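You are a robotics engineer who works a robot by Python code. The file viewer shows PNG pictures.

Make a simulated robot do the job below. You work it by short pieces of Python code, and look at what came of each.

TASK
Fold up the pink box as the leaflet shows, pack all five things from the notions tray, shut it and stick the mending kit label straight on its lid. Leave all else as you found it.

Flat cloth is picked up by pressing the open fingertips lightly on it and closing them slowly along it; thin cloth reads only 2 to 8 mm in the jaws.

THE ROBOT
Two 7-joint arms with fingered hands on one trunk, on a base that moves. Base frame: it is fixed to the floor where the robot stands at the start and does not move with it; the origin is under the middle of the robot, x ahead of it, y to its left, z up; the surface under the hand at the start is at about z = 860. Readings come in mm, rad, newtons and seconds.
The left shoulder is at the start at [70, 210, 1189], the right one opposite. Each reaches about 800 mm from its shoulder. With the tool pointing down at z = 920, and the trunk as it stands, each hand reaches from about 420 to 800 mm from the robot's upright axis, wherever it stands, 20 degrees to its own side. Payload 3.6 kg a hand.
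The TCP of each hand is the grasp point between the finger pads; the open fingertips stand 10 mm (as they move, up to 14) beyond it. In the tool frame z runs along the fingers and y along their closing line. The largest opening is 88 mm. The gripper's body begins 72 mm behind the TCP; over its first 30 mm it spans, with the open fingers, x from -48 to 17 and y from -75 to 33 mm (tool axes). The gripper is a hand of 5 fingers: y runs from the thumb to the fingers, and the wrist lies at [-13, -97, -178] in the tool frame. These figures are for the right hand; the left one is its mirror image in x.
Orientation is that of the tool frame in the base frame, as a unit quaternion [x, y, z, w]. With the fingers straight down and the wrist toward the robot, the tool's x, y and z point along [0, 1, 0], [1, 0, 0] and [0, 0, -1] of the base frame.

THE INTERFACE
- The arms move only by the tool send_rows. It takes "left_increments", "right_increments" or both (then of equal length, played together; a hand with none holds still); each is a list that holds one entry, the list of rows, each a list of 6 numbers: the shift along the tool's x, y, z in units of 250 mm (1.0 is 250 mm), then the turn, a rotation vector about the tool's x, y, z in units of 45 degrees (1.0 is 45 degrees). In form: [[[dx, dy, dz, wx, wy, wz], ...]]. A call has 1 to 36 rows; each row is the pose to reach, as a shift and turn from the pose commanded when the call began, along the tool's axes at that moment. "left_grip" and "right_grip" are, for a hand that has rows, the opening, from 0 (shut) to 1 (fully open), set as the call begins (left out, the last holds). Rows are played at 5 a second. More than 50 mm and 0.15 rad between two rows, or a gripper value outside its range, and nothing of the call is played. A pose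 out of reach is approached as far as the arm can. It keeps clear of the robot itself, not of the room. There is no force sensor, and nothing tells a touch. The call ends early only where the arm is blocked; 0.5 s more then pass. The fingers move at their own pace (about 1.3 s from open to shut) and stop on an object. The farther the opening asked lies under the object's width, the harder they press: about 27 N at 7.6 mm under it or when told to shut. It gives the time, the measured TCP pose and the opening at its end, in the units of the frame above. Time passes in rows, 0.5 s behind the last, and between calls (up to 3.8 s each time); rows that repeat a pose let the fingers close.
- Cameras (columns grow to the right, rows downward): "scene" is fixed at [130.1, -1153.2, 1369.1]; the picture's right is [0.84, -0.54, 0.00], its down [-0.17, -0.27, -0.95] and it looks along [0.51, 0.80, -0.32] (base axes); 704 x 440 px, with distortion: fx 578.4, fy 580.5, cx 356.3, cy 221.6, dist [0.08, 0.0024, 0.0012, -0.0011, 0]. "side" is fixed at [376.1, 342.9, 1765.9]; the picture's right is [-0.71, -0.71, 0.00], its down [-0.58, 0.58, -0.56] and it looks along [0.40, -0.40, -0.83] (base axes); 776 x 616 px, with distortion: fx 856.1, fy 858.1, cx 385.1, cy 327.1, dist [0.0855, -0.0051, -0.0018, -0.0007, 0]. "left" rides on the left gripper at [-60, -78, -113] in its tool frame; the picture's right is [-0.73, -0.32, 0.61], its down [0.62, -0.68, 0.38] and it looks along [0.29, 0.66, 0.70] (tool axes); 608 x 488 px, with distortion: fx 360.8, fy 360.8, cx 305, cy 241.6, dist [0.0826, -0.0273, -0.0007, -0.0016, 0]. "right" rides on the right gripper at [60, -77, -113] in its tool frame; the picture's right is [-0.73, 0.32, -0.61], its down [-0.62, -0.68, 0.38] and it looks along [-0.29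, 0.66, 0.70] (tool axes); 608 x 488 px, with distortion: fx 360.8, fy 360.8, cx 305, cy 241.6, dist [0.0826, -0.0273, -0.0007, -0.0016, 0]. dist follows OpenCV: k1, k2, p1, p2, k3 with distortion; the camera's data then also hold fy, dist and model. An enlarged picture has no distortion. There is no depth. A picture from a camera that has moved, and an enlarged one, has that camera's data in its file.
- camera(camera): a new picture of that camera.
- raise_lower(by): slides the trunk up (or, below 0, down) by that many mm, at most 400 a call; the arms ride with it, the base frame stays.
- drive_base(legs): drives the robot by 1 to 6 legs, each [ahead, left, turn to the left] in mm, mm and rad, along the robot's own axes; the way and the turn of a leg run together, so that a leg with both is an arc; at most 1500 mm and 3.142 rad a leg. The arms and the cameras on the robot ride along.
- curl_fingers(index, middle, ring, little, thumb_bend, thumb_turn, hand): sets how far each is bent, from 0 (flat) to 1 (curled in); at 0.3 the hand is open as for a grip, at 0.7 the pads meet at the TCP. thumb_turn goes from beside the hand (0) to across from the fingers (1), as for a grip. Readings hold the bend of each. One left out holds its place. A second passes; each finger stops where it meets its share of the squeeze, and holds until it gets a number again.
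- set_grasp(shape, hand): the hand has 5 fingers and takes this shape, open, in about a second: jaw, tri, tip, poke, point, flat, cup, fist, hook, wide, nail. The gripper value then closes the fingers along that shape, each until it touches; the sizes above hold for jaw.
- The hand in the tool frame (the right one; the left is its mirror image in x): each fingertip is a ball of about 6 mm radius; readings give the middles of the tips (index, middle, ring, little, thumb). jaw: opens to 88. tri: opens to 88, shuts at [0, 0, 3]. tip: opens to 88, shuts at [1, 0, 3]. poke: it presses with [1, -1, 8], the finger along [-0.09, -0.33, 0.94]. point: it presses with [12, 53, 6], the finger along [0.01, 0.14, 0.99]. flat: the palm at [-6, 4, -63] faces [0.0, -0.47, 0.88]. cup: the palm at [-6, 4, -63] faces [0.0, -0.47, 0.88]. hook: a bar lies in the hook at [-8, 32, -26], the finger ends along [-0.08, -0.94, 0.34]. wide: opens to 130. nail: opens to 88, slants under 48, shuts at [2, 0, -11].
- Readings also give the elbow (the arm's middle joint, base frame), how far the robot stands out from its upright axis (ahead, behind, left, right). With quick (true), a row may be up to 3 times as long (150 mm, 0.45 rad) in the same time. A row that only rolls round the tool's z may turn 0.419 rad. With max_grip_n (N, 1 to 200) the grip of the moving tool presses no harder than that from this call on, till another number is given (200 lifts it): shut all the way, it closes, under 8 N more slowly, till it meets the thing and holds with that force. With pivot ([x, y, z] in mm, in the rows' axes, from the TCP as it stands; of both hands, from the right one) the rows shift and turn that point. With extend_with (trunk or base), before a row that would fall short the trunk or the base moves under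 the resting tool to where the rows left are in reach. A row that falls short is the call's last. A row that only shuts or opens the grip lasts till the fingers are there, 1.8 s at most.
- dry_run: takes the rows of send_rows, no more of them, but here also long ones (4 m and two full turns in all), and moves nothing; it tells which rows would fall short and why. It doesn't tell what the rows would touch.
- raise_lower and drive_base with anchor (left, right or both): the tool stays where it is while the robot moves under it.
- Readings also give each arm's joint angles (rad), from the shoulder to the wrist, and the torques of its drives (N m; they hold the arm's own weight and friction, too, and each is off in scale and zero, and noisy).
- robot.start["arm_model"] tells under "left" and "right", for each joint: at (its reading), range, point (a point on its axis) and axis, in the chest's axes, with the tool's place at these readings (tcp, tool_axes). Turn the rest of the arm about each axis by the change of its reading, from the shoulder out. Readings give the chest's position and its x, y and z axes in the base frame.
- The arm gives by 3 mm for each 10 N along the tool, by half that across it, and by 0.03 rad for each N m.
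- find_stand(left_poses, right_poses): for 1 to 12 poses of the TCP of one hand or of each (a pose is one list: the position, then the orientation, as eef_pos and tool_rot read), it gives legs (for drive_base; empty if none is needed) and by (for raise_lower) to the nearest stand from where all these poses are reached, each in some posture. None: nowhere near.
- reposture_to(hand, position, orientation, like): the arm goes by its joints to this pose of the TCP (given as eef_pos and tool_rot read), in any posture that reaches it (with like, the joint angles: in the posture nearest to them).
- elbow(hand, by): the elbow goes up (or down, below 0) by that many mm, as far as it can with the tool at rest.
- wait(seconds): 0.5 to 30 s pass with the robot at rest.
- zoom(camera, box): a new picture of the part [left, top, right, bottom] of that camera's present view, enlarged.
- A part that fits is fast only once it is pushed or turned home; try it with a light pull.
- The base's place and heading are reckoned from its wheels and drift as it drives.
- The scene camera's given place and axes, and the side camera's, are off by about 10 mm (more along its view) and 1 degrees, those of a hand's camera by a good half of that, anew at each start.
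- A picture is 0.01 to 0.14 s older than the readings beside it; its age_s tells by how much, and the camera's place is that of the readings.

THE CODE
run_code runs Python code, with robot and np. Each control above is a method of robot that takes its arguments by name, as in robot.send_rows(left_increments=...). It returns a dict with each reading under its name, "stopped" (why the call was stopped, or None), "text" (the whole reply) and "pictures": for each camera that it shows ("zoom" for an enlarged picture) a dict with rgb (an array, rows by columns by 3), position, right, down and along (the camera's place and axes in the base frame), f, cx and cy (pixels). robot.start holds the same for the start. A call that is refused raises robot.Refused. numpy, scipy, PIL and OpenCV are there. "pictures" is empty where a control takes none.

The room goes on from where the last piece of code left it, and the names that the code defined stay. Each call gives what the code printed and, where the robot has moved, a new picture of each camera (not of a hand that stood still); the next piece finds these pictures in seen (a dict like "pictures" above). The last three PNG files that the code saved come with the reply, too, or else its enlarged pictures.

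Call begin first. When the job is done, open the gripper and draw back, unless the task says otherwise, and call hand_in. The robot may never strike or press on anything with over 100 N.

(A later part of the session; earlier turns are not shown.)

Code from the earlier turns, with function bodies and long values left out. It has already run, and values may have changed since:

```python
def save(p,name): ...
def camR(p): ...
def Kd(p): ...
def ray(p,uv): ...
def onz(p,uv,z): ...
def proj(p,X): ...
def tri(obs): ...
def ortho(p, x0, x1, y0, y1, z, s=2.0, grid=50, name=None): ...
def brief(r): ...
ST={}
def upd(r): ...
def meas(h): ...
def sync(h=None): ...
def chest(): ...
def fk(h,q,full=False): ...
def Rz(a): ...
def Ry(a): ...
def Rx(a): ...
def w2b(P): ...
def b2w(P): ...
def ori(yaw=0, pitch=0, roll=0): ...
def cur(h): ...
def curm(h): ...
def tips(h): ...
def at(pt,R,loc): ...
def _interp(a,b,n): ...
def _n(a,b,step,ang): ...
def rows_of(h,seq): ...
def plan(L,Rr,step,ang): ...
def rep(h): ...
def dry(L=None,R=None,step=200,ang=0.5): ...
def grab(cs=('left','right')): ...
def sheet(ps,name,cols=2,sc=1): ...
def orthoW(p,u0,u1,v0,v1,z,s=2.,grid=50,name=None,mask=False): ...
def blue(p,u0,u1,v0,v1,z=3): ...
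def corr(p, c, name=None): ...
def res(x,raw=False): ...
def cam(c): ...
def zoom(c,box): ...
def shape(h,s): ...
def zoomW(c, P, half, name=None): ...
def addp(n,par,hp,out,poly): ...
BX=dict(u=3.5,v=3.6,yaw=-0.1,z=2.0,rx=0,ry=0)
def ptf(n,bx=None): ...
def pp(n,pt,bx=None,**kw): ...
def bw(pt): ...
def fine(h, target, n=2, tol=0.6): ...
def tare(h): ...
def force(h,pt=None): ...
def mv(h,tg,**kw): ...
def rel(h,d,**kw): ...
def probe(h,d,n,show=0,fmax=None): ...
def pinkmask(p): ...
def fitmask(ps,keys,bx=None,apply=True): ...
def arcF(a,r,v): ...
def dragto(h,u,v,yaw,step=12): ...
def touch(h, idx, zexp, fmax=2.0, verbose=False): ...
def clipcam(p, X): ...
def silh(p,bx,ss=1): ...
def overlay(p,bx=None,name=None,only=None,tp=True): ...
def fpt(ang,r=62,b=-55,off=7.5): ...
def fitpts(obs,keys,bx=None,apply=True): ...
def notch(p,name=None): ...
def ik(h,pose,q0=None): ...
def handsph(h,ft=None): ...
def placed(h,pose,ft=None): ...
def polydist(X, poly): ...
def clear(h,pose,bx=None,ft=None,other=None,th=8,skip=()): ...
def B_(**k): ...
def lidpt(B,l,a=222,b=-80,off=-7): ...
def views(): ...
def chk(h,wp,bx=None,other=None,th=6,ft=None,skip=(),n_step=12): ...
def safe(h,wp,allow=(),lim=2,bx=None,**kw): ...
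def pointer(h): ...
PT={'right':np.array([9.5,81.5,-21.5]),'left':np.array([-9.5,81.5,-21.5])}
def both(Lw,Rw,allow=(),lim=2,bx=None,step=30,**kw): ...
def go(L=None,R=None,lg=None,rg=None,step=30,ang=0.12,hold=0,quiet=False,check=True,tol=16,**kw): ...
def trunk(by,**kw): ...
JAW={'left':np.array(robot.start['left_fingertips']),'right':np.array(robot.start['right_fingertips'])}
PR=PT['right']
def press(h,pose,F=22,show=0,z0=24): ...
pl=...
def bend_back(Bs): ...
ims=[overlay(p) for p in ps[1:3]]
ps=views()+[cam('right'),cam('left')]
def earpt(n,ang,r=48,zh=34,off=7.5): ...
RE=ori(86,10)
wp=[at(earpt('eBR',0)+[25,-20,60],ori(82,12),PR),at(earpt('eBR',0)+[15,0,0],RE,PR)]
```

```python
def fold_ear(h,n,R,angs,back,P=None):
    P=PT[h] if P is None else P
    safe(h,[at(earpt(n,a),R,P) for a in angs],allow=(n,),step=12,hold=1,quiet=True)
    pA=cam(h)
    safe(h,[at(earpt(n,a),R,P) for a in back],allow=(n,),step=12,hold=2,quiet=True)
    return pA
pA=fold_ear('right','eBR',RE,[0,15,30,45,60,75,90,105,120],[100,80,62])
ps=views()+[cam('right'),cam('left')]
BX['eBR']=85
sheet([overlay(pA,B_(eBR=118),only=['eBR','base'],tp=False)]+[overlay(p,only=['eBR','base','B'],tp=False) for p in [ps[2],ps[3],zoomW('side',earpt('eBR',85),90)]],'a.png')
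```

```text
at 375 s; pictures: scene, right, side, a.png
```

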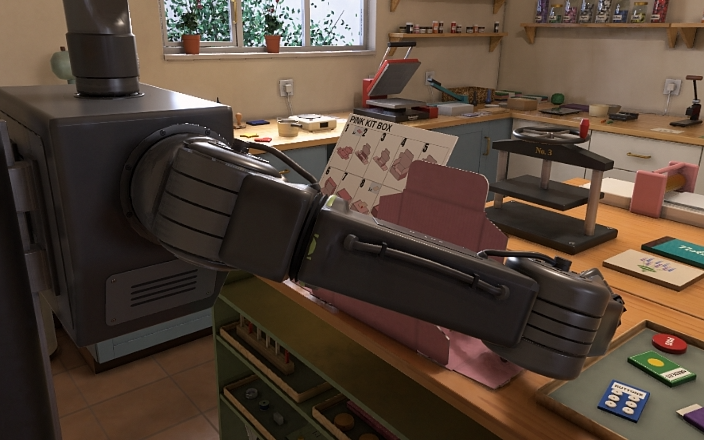

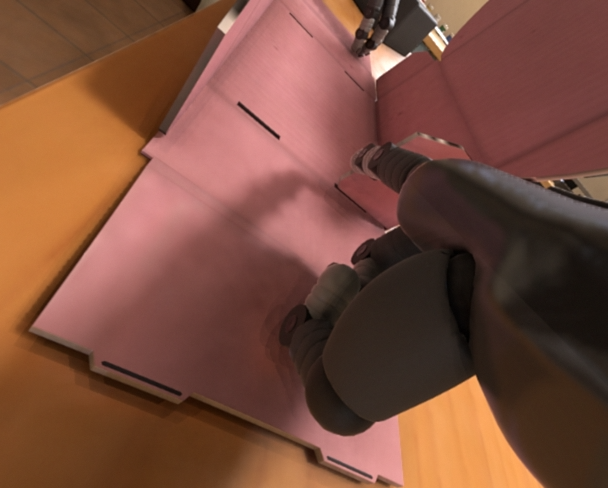

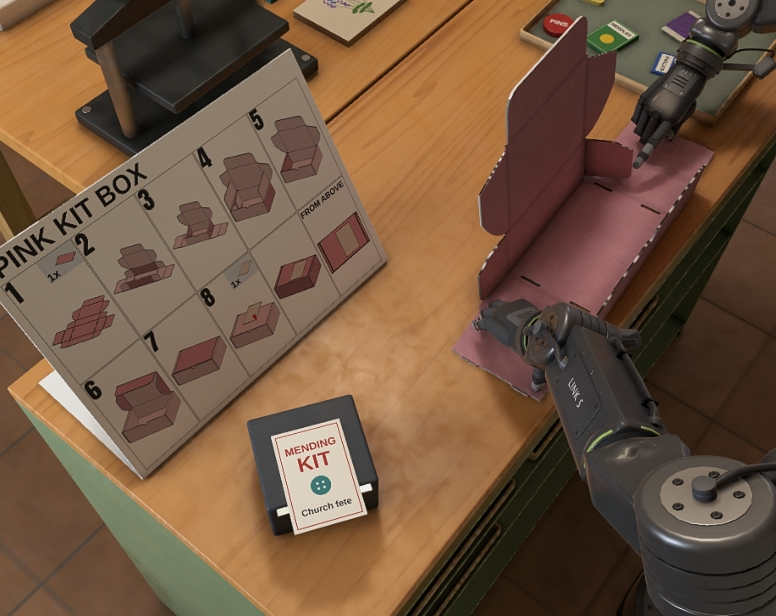

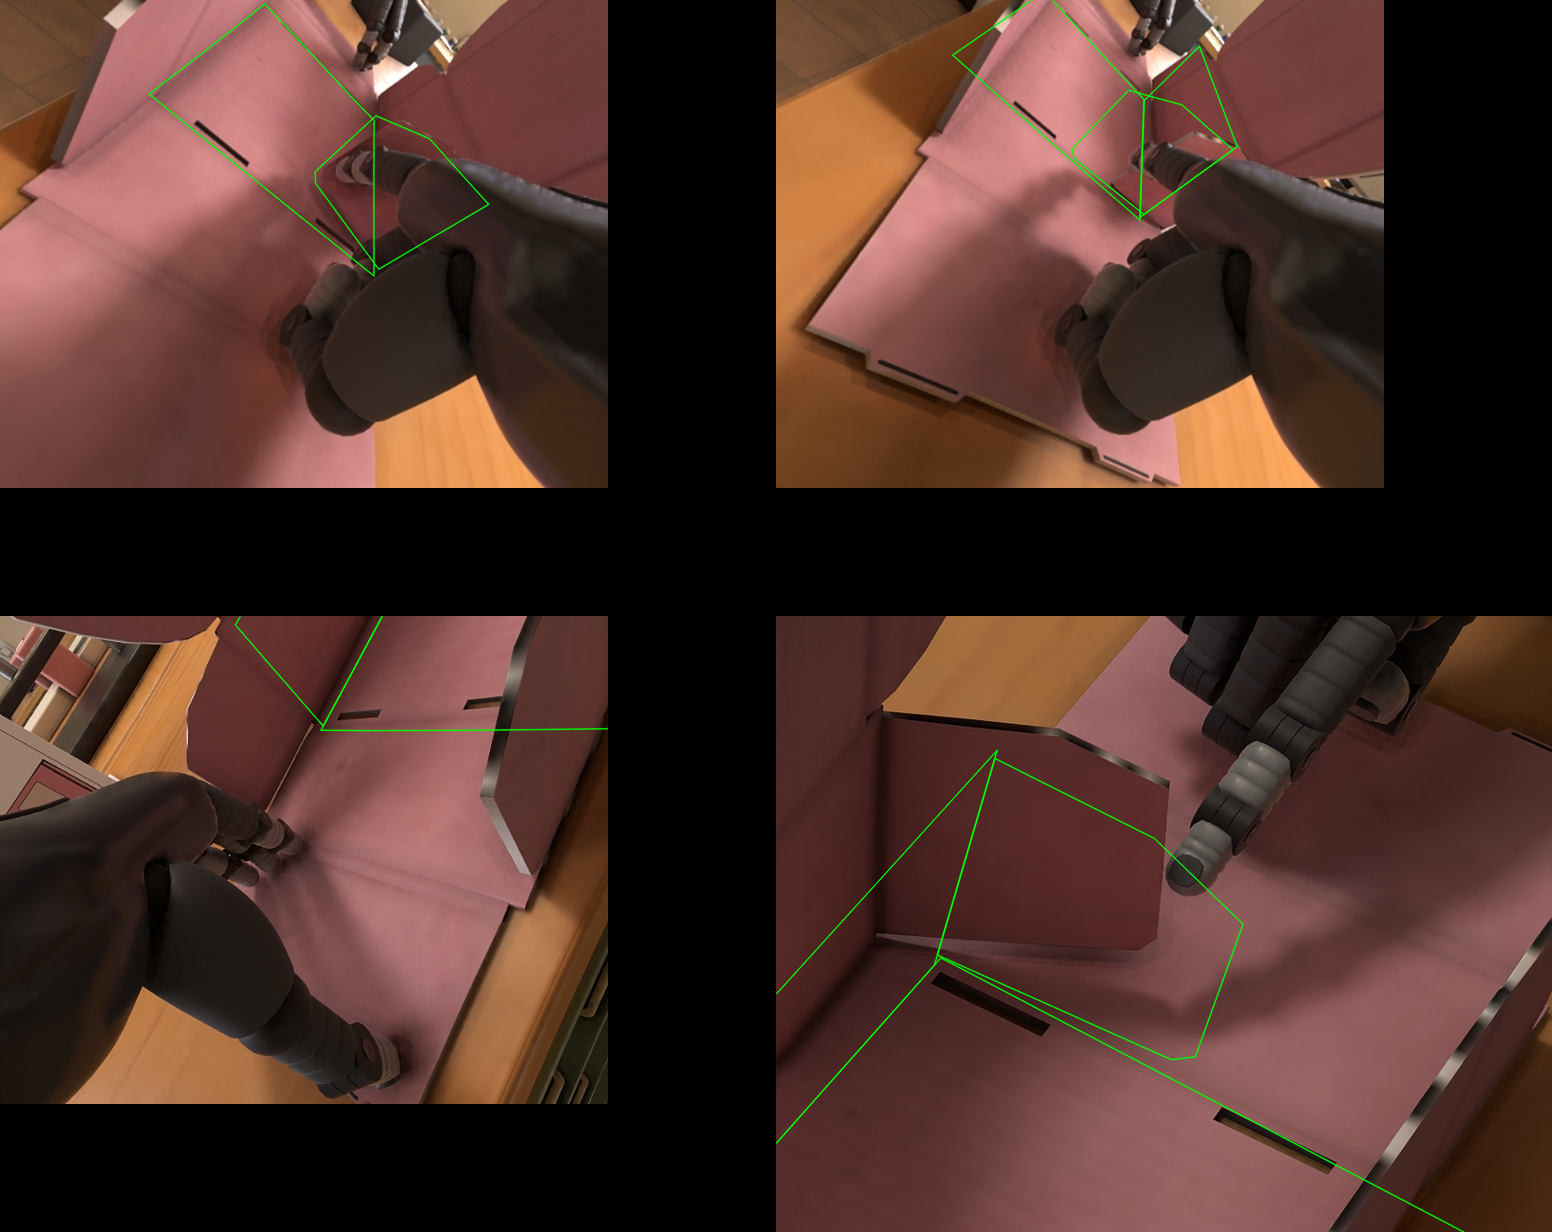

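```python
print(force('left'),tips('left'),tips('right'))
zs=zoomW('side',earpt('eBR',85),90)
o=fitmask(ps,['u','v','yaw','B','lid'],B_(B=82,lid=4,eBR=68,yaw=3,u=-80))
def zc(uv): return (uv[0]-776,uv[1]-616)
fitpts([(zs,'eBR',(137,-105),zc((884,710))),(zs,'eBR',(134,-145),zc((1060,732))),(zs,'eBR',(121,-170),zc((1169,783))),(zs,'eBR',(73,-165),zc((1140,950))),(zs,'eBR',(73,-105),zc((877,936))),
(zs,'base',(51.3,-102,1.5),zc((936,978))),(zs,'base',(-51.3,-102,1.5),zc((1333,1167)))],['u','v','yaw','B','eBR'],apply=False)
fitpts([(zs,'eBR',(137,-105),zc((884,710))),(zs,'eBR',(134,-145),zc((1060,732))),(zs,'eBR',(121,-170),zc((1169,783))),(zs,'eBR',(73,-165),zc((1140,950)))],['B','eBR'])
sheet([overlay(p,tp=False) for p in ps[:3]+[zs]],'a.png')
```

```text
[ 2.7 -0.4 26.1] [[ -58.4  187.7    9.9]
 [ -50.5  201.3    9.1]
 [ -44.4  212.4   12.3]
 [ -41.3  225.6   27.4]
 [-142.8  238.7    8.3]] [[ -58.5 -127.5   37.6]
 [ -47.  -214.8   38.9]
 [ -33.1 -220.    46. ]
 [ -23.1 -222.3   51.1]
 [ -61.2 -210.4   32.7]]
{'u': -77.1, 'v': 3.8, 'yaw': 3.6, 'B': 75.9, 'lid': 5.3} cost 67169 -> 49299
{'u': -77.4, 'v': 4.7, 'yaw': 2.9, 'B': 79.0, 'eBR': 69.9} res mm [0.9, 0.3, 0.6, 1.2, 1.7, 0.8, 0.9]
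{'B': 80.4, 'eBR': 69.5} res mm [0.8, 0.3, 0.6, 2.5]
at 377 s; pictures: a.png
```

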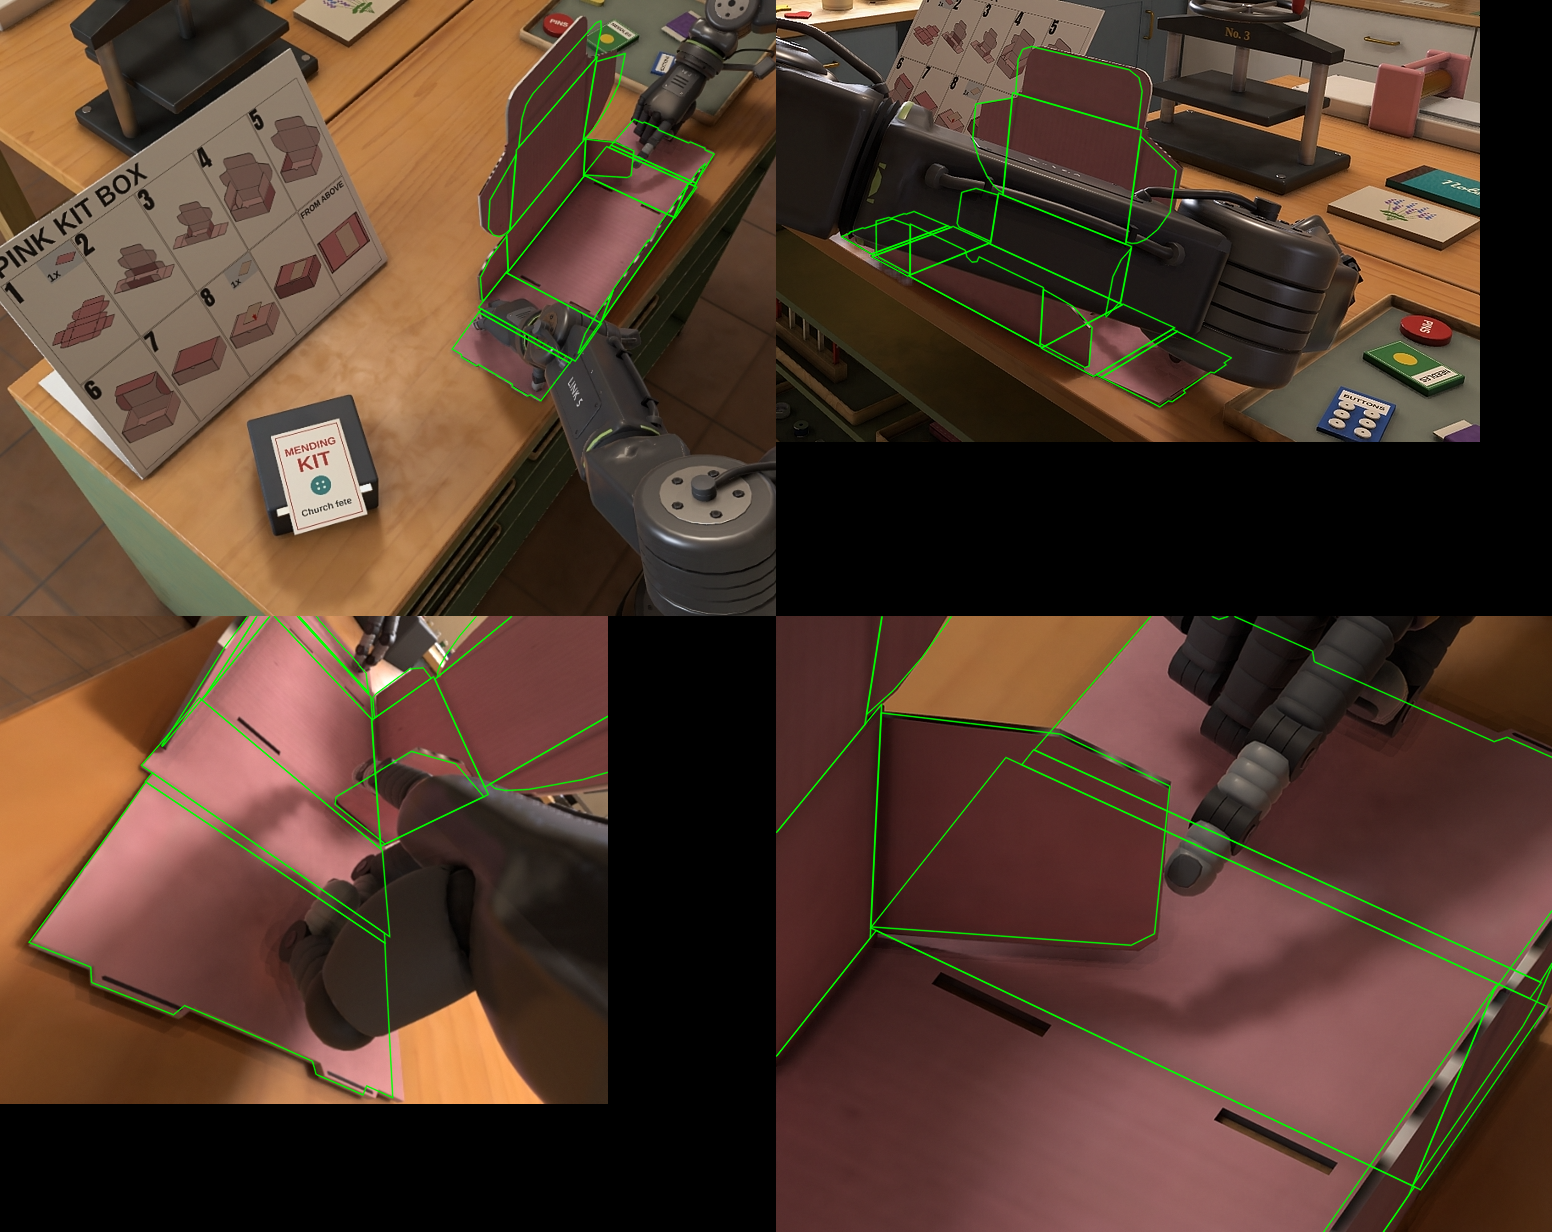

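```python
old=B_(u=-88.4,v=5.5,yaw=0.7,B=90.3,lid=3.7,eBR=118)
a=overlay(pA,old,tp=False); b=overlay(pA,B_(eBR=100,B=78),tp=False)
sheet([a,b],'a.png',2,1.5)
sheet([pA],'b.png',1,2)
```

```text
at 377 s; pictures: a.png, b.png
```

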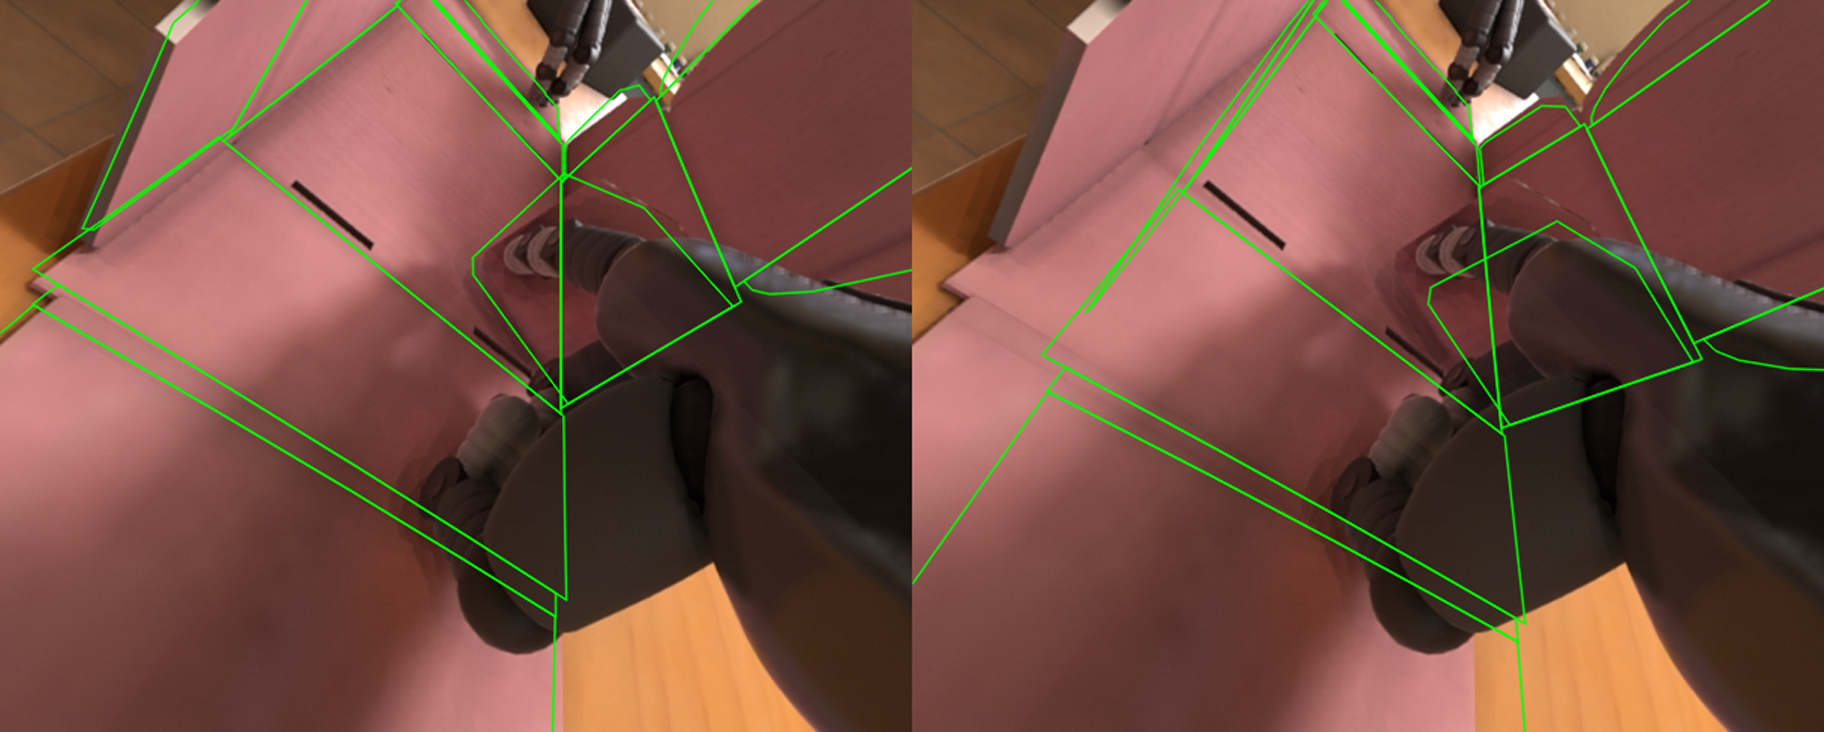

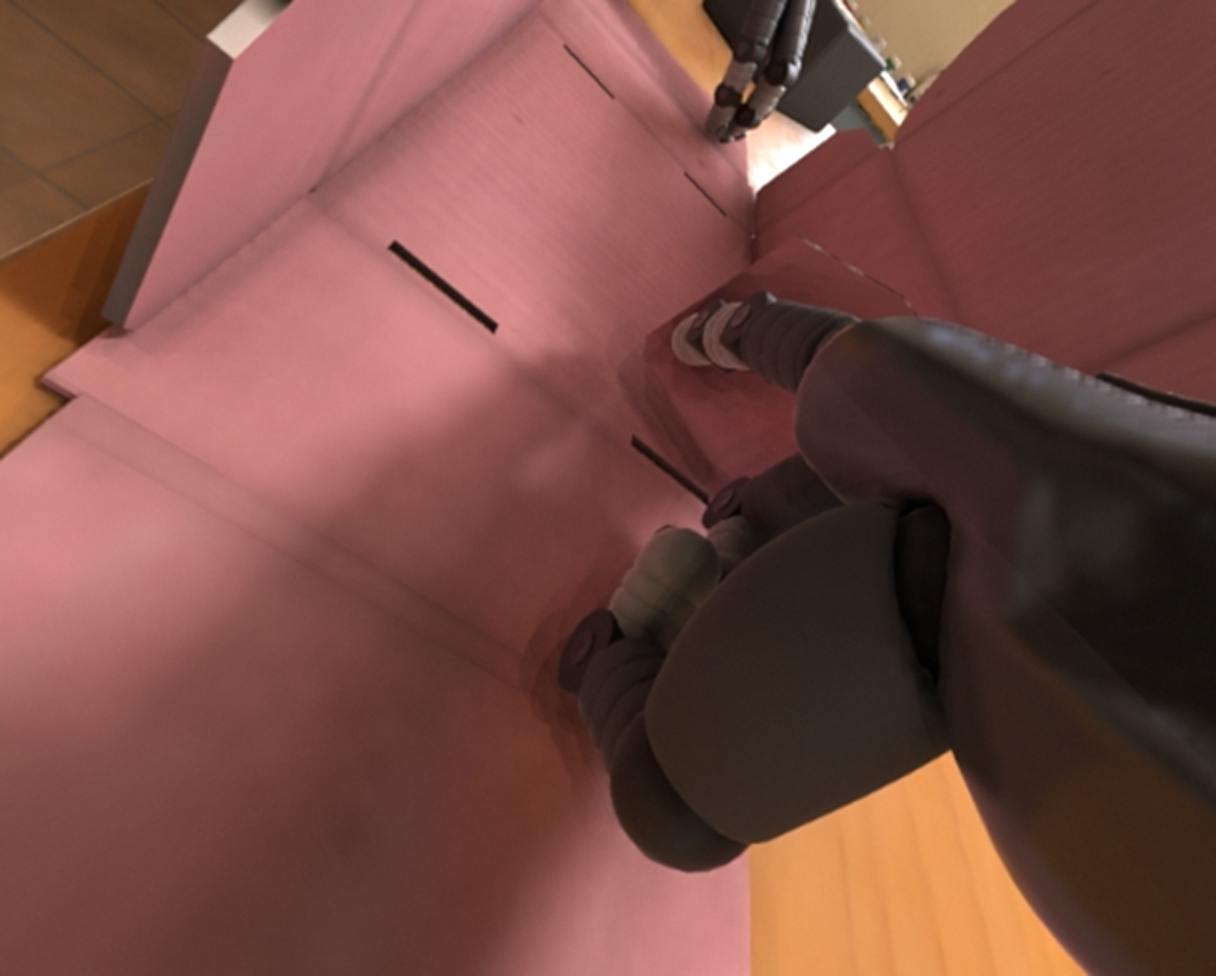

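```python
rel('right',[-6,0,0],quiet=True); rel('right',[-6,-45,5],quiet=True,hold=2)
ps=views()+[cam('right'),cam('left')]
o=fitmask(ps,['u','v','yaw','B','lid'],B_(B=78,lid=4,yaw=3,u=-78))
zs=zoomW('side',earpt('eBR',75),90)
sheet([overlay(zs,only=['eBR','B','base'],tp=False),overlay(ps[2],tp=False)],'a.png')
```

```text
{'u': -76.7, 'v': 4.2, 'yaw': 3.5, 'B': 77.9, 'lid': 2.4} cost 50612 -> 46872
at 383 s; pictures: scene, right, side, a.png
```

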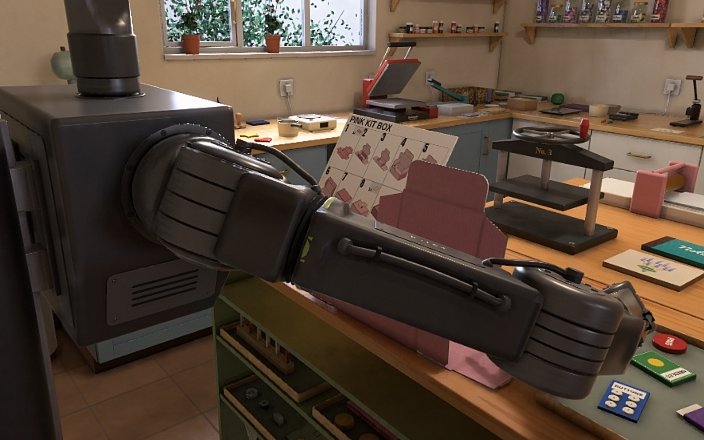

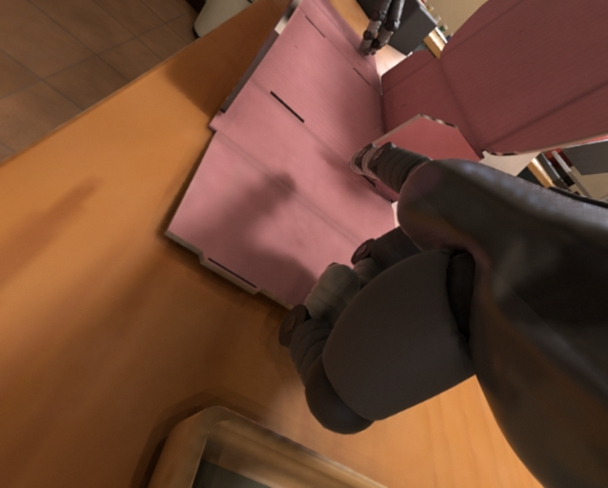

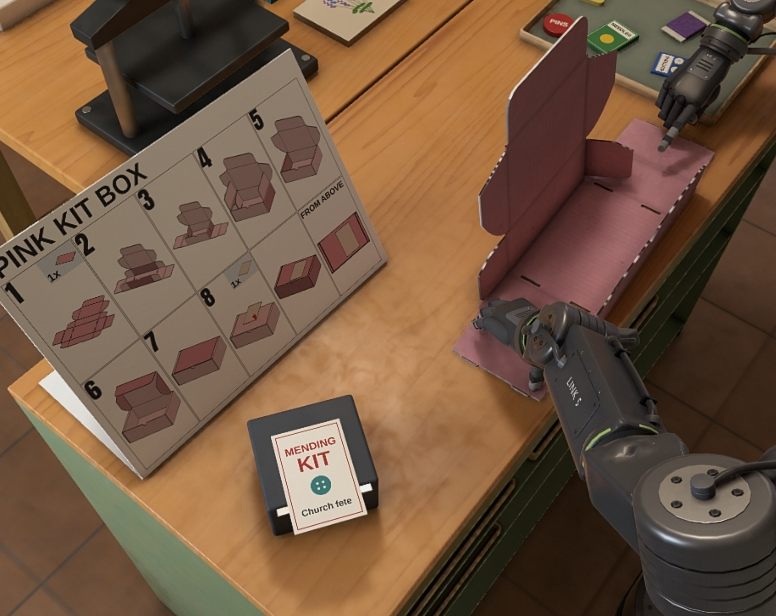

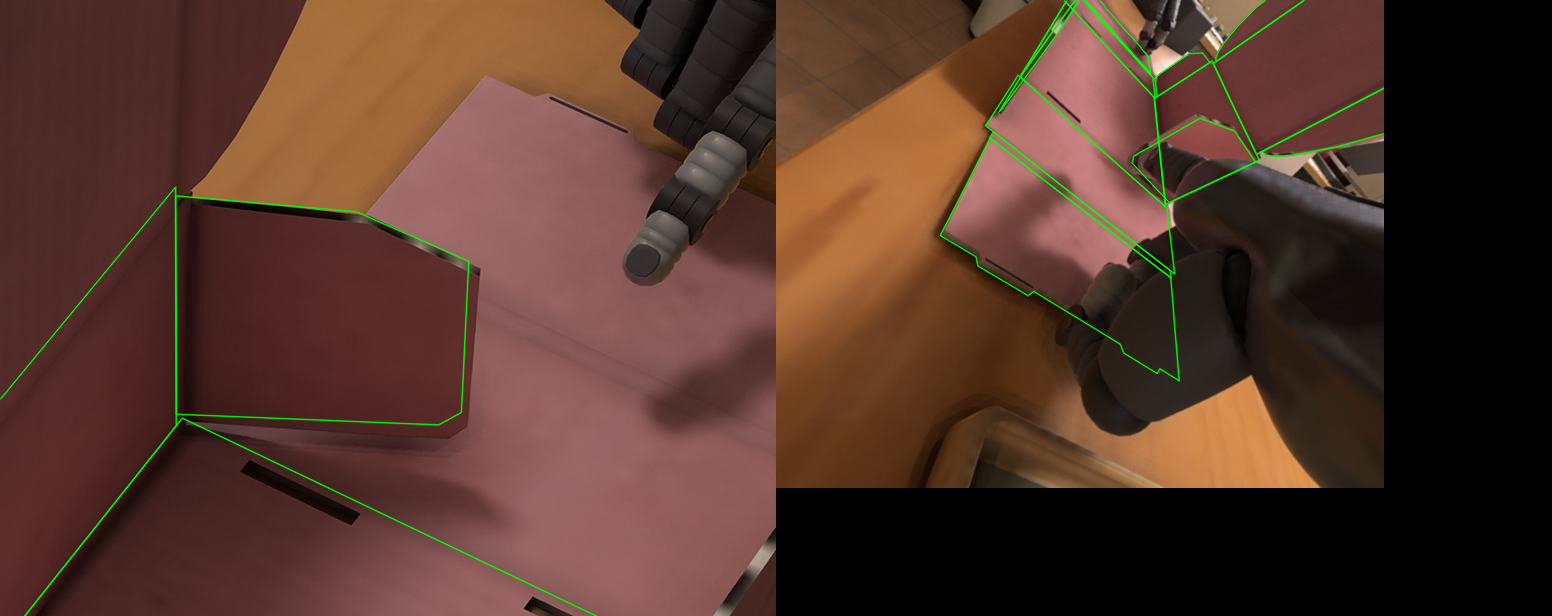

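```python
print(clear('right',curm('right'),th=20))
BX.update(u=-77.3,v=4.4,yaw=3.2,B=79,lid=2.4)
def fold_ear(h,n,R,angs,back,r=38,zh=32,P=None):
    P=PT[h] if P is None else P
    w1=[at(earpt(n,a,r,zh),R,P) for a in angs]; w2=[at(earpt(n,a,r,zh),R,P) for a in back]
    o='left' if h=='right' else 'right'
    bad={k:v for k,v in chk(h,w1+w2,B_(**{n:110}),other=placed(o,curm(o))).items() if v[0]<2 and n not in k}
    if bad: print(bad); raise RuntimeError('clearance')
    tare(h); mv(h,w1,step=12,hold=1,quiet=True); print('F',force(h,tips(h)[0]),'tip err',tips(h)[0]-earpt(n,angs[-1],r,zh))
    pA=cam(h); zA=zoomW('side',earpt(n,90),90)
    mv(h,w2,step=12,hold=2,quiet=True)
    return pA,zA
RE=ori(88,8)
pA,zA=fold_ear('right','eBR',RE,[55,70,85,100,115,132],[115,95,75,60])
zs=zoomW('side',earpt('eBR',90),90)
sheet([overlay(zA,B_(eBR=125),only=['eBR','B','base'],tp=False),overlay(zs,B_(eBR=85),only=['eBR','B','base'],tp=False)],'a.png')
```

```text
['thumb-tray 0']
F [-1.4 -1.5 -0.9] tip err [-1.6 -0.1  0.9]
at 390 s; pictures: scene, right, side, a.png
```

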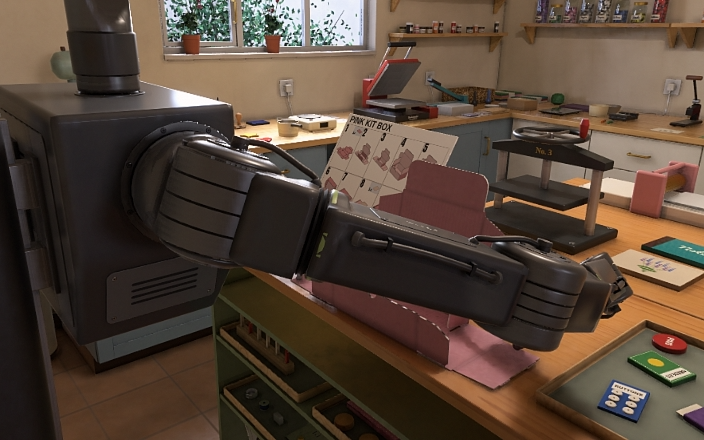

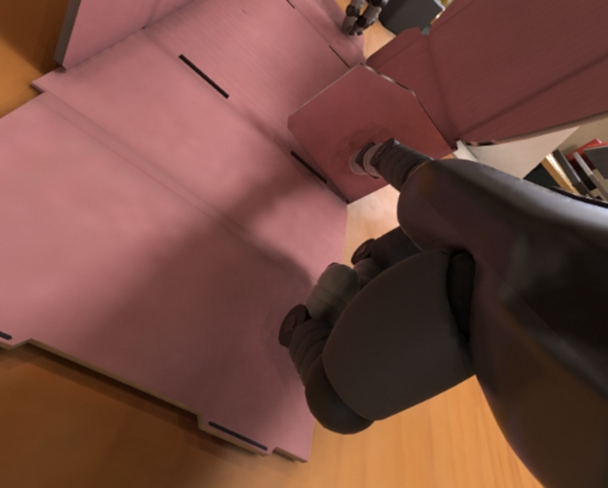

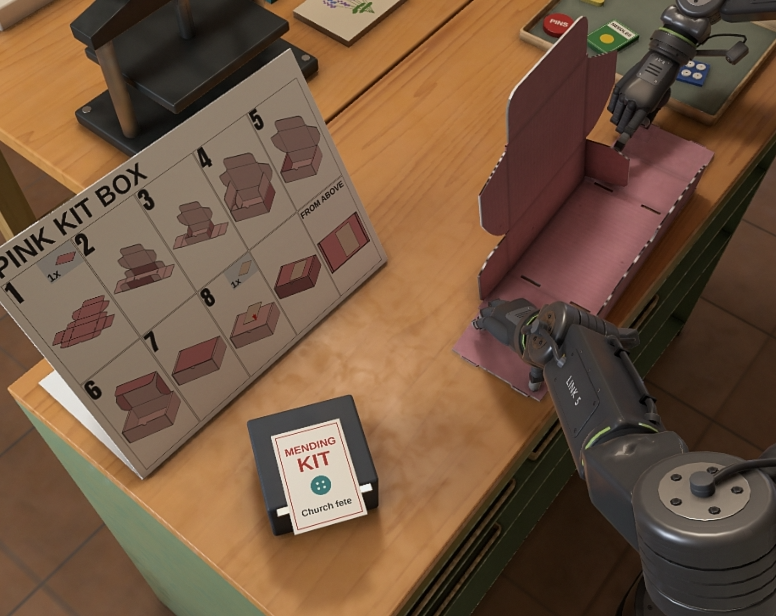

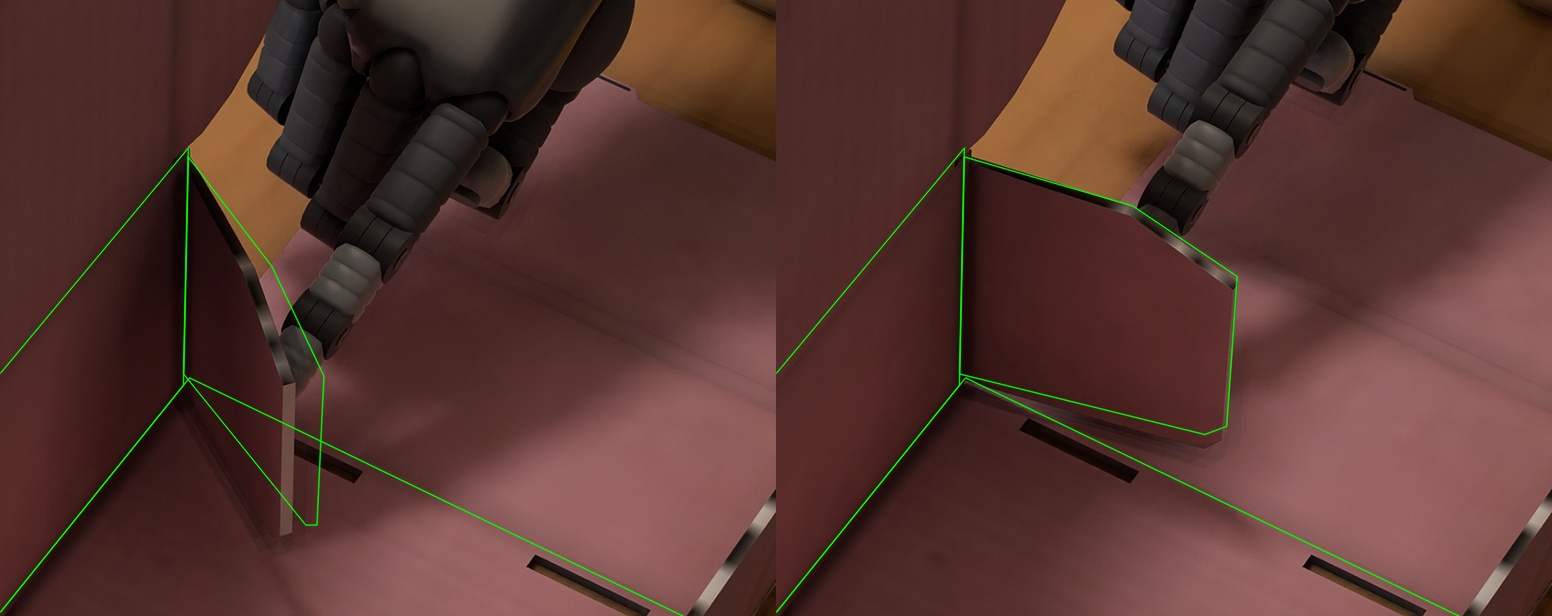

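```python
BX['eBR']=86
RE=ori(75,8)
st=earpt('eFR',0,38,32)+[-14,0,0]
safe('right',[at(tips('right')[0]+[-10,-20,20],ori(86,6),PR),at(tips('right')[0]+[-40,-30,70],ori(80,6),PR),at(st+[0,-10,70],RE,PR),at(st,RE,PR)],allow=('eBR',),hold=1)
ps=views()+[cam('right'),cam('left')]
o=fitmask(ps,['u','v','yaw'])
pA,zA=fold_ear('right','eFR',RE,[0,15,30,45,60,75,90,105,120,133],[115,95,75,60])
zs=zoomW('side',earpt('eFR',90),90)
sheet([overlay(zA,B_(eFR=132),only=['eFR','F','base'],tp=False),overlay(zs,B_(eFR=87),only=['eFR','F','base','eBR'],tp=False)],'a.png')
```

```text
right P [-170.8 -220.3    1.6] err [ 0.3 -0.1  0.2] rerr [ 0.3 -0.2  0.3] w 67.7 q [1.15, 1.17, -1.7, 1.86, 2.01, -0.56, -1.08] elb [-396.9 -503.4  292.4]
{'u': -76.5, 'v': 4.7, 'yaw': 3.9} cost 50676 -> 47759
F [ 1.1  0.1 -2.5] tip err [ 0.4 -1.9 -3.9]
at 402 s; pictures: scene, right, side, a.png
```

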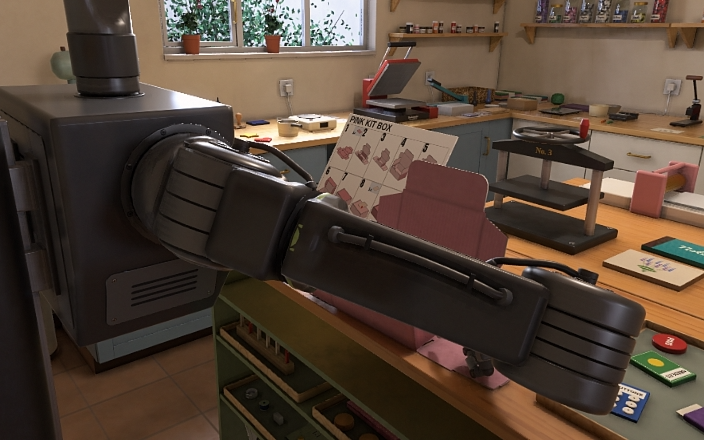

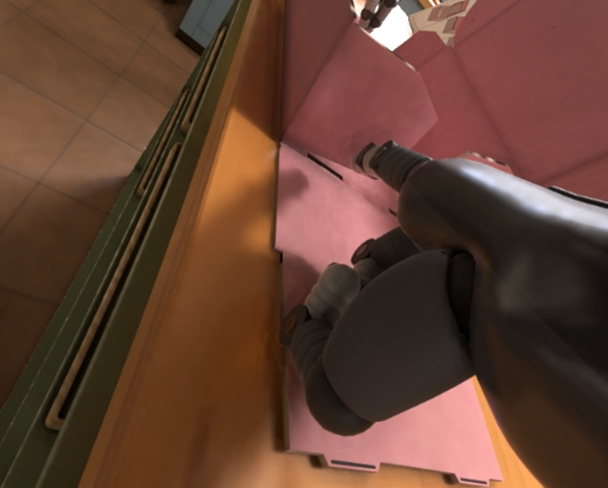

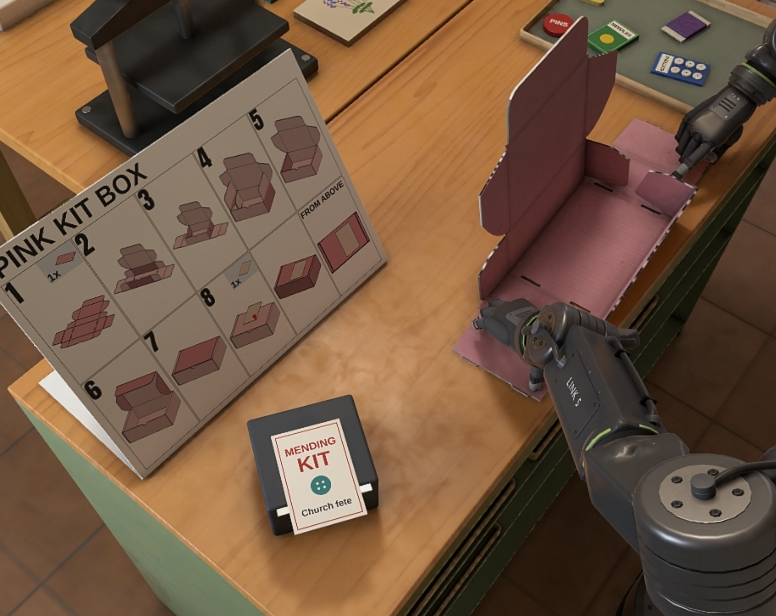

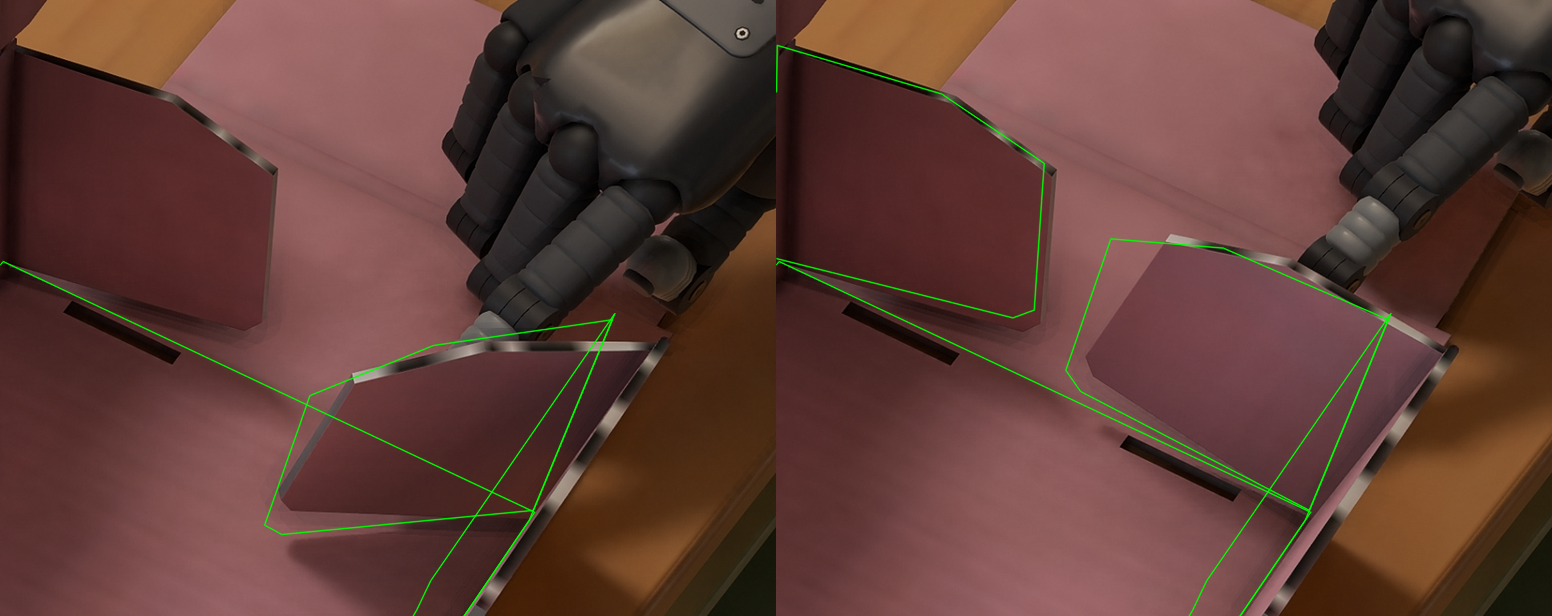

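```python
fitpts([(zs,'eFR',(-137,-105),(1446-776,348)),(zs,'eFR',(-134,-145),(1292-776,262)),(zs,'eFR',(-121,-170),(1170-776,237)),(zs,'eFR',(-77,-170),(1087-776,357))],['F','eFR'])
fitpts([(zs,'eBR',(137,-105),(792-776,48)),(zs,'eBR',(134,-145),(951-776,96)),(zs,'eBR',(121,-170),(1054-776,173)),(zs,'eBR',(73,-165),(1025-776,330))],['B','eBR'])
safe('right',[at(tips('right')[0]+[0,-20,25],ori(75,6),PR),(bw([-20,-215,110]),ori(30,0))],allow=('eFR',))
upd(robot.set_grasp(shape='jaw',hand='right'))
RH=(bw([-8,-212,0]),ori(30+BX['yaw'],0))
print(clear('right',(RH[0]+[0,0,10],RH[1]),ft=JAW['right']))
press('right',RH,F=24)
safe('left',[(cur('left')[0]+[0,5,90],cur('left')[1])],allow=('iL','tL','sL','table'))
pointer('left'); PL=PT['left']
RE=ori(-72,8)
st=earpt('eFL',0,38,32)+[-14,0,0]
go(L=cur('left'),hold=4,quiet=True); print(ST['left_fingertips'][0])
safe('left',[at(st+[0,10,80],RE,PL),at(st,RE,PL)],hold=1)
ps=views()+[cam('right'),cam('left')]
o=fitmask(ps,['u','v','yaw'])
sheet([overlay(p,tp=False) for p in ps],'a.png')
```

```text
{'F': 77.0, 'eFR': 92.0} res mm [1.5, 0.6, 0.6, 2.4]
{'B': 81.6, 'eBR': 85.2} res mm [0.7, 1.4, 0.0, 3.0]
right P [ -82.8 -211.3  110.3] err [-1.  -0.1  0.3] rerr [ 0.2 -0.3  0.1] w 68.2 q [1.57, 1.06, -1.79, 1.99, 1.13, -0.8, 0.59] elb [-348.4 -482.8  344.1]
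['idx-sR 1', 'idx-tR -1', 'mid-tR 5', 'idx-iR -1', 'mid-iR -3', 'ring-iR 0', 'thumb-iR -1', 'idx-table 2', 'mid-table 1', 'ring-table 4', 'thumb-table 2']
press right [-5.6 -3.  23. ] [[ -34.1 -176.8    9.6]
 [-112.8 -237.     8.3]]
left P [-99.6 223.   85.8] err [ 1.8 -1.1 -1.2] rerr [-0.2  0.1  0. ] w 85.9 q [1.59, 1.19, -1.93, 1.99, 1.15, -0.66, 0.47] elb [-385.   464.7  354.6]
left [[-9.2, 78.3, -17.6], [8.5, -3.0, -40.8], [20.7, -6.1, -45.8], [30.7, -7.3, -51.4], [-5.2, -2.3, -34.3]]
[-10.5, 81.3, -20.8]
left P [-201.   216.2   -0.7] err [-2.  -2.3  0.4] rerr [ 0.  -0.  -0.2] w 69.8 q [1.29, 1.29, -1.94, 1.92, 2.15, -0.46, -1.24] elb [-418.6  476.2  324.1]
{'u': -76.2, 'v': 4.5, 'yaw': 3.2} cost 53061 -> 50168
at 427 s; pictures: scene, right, left, side, a.png
```

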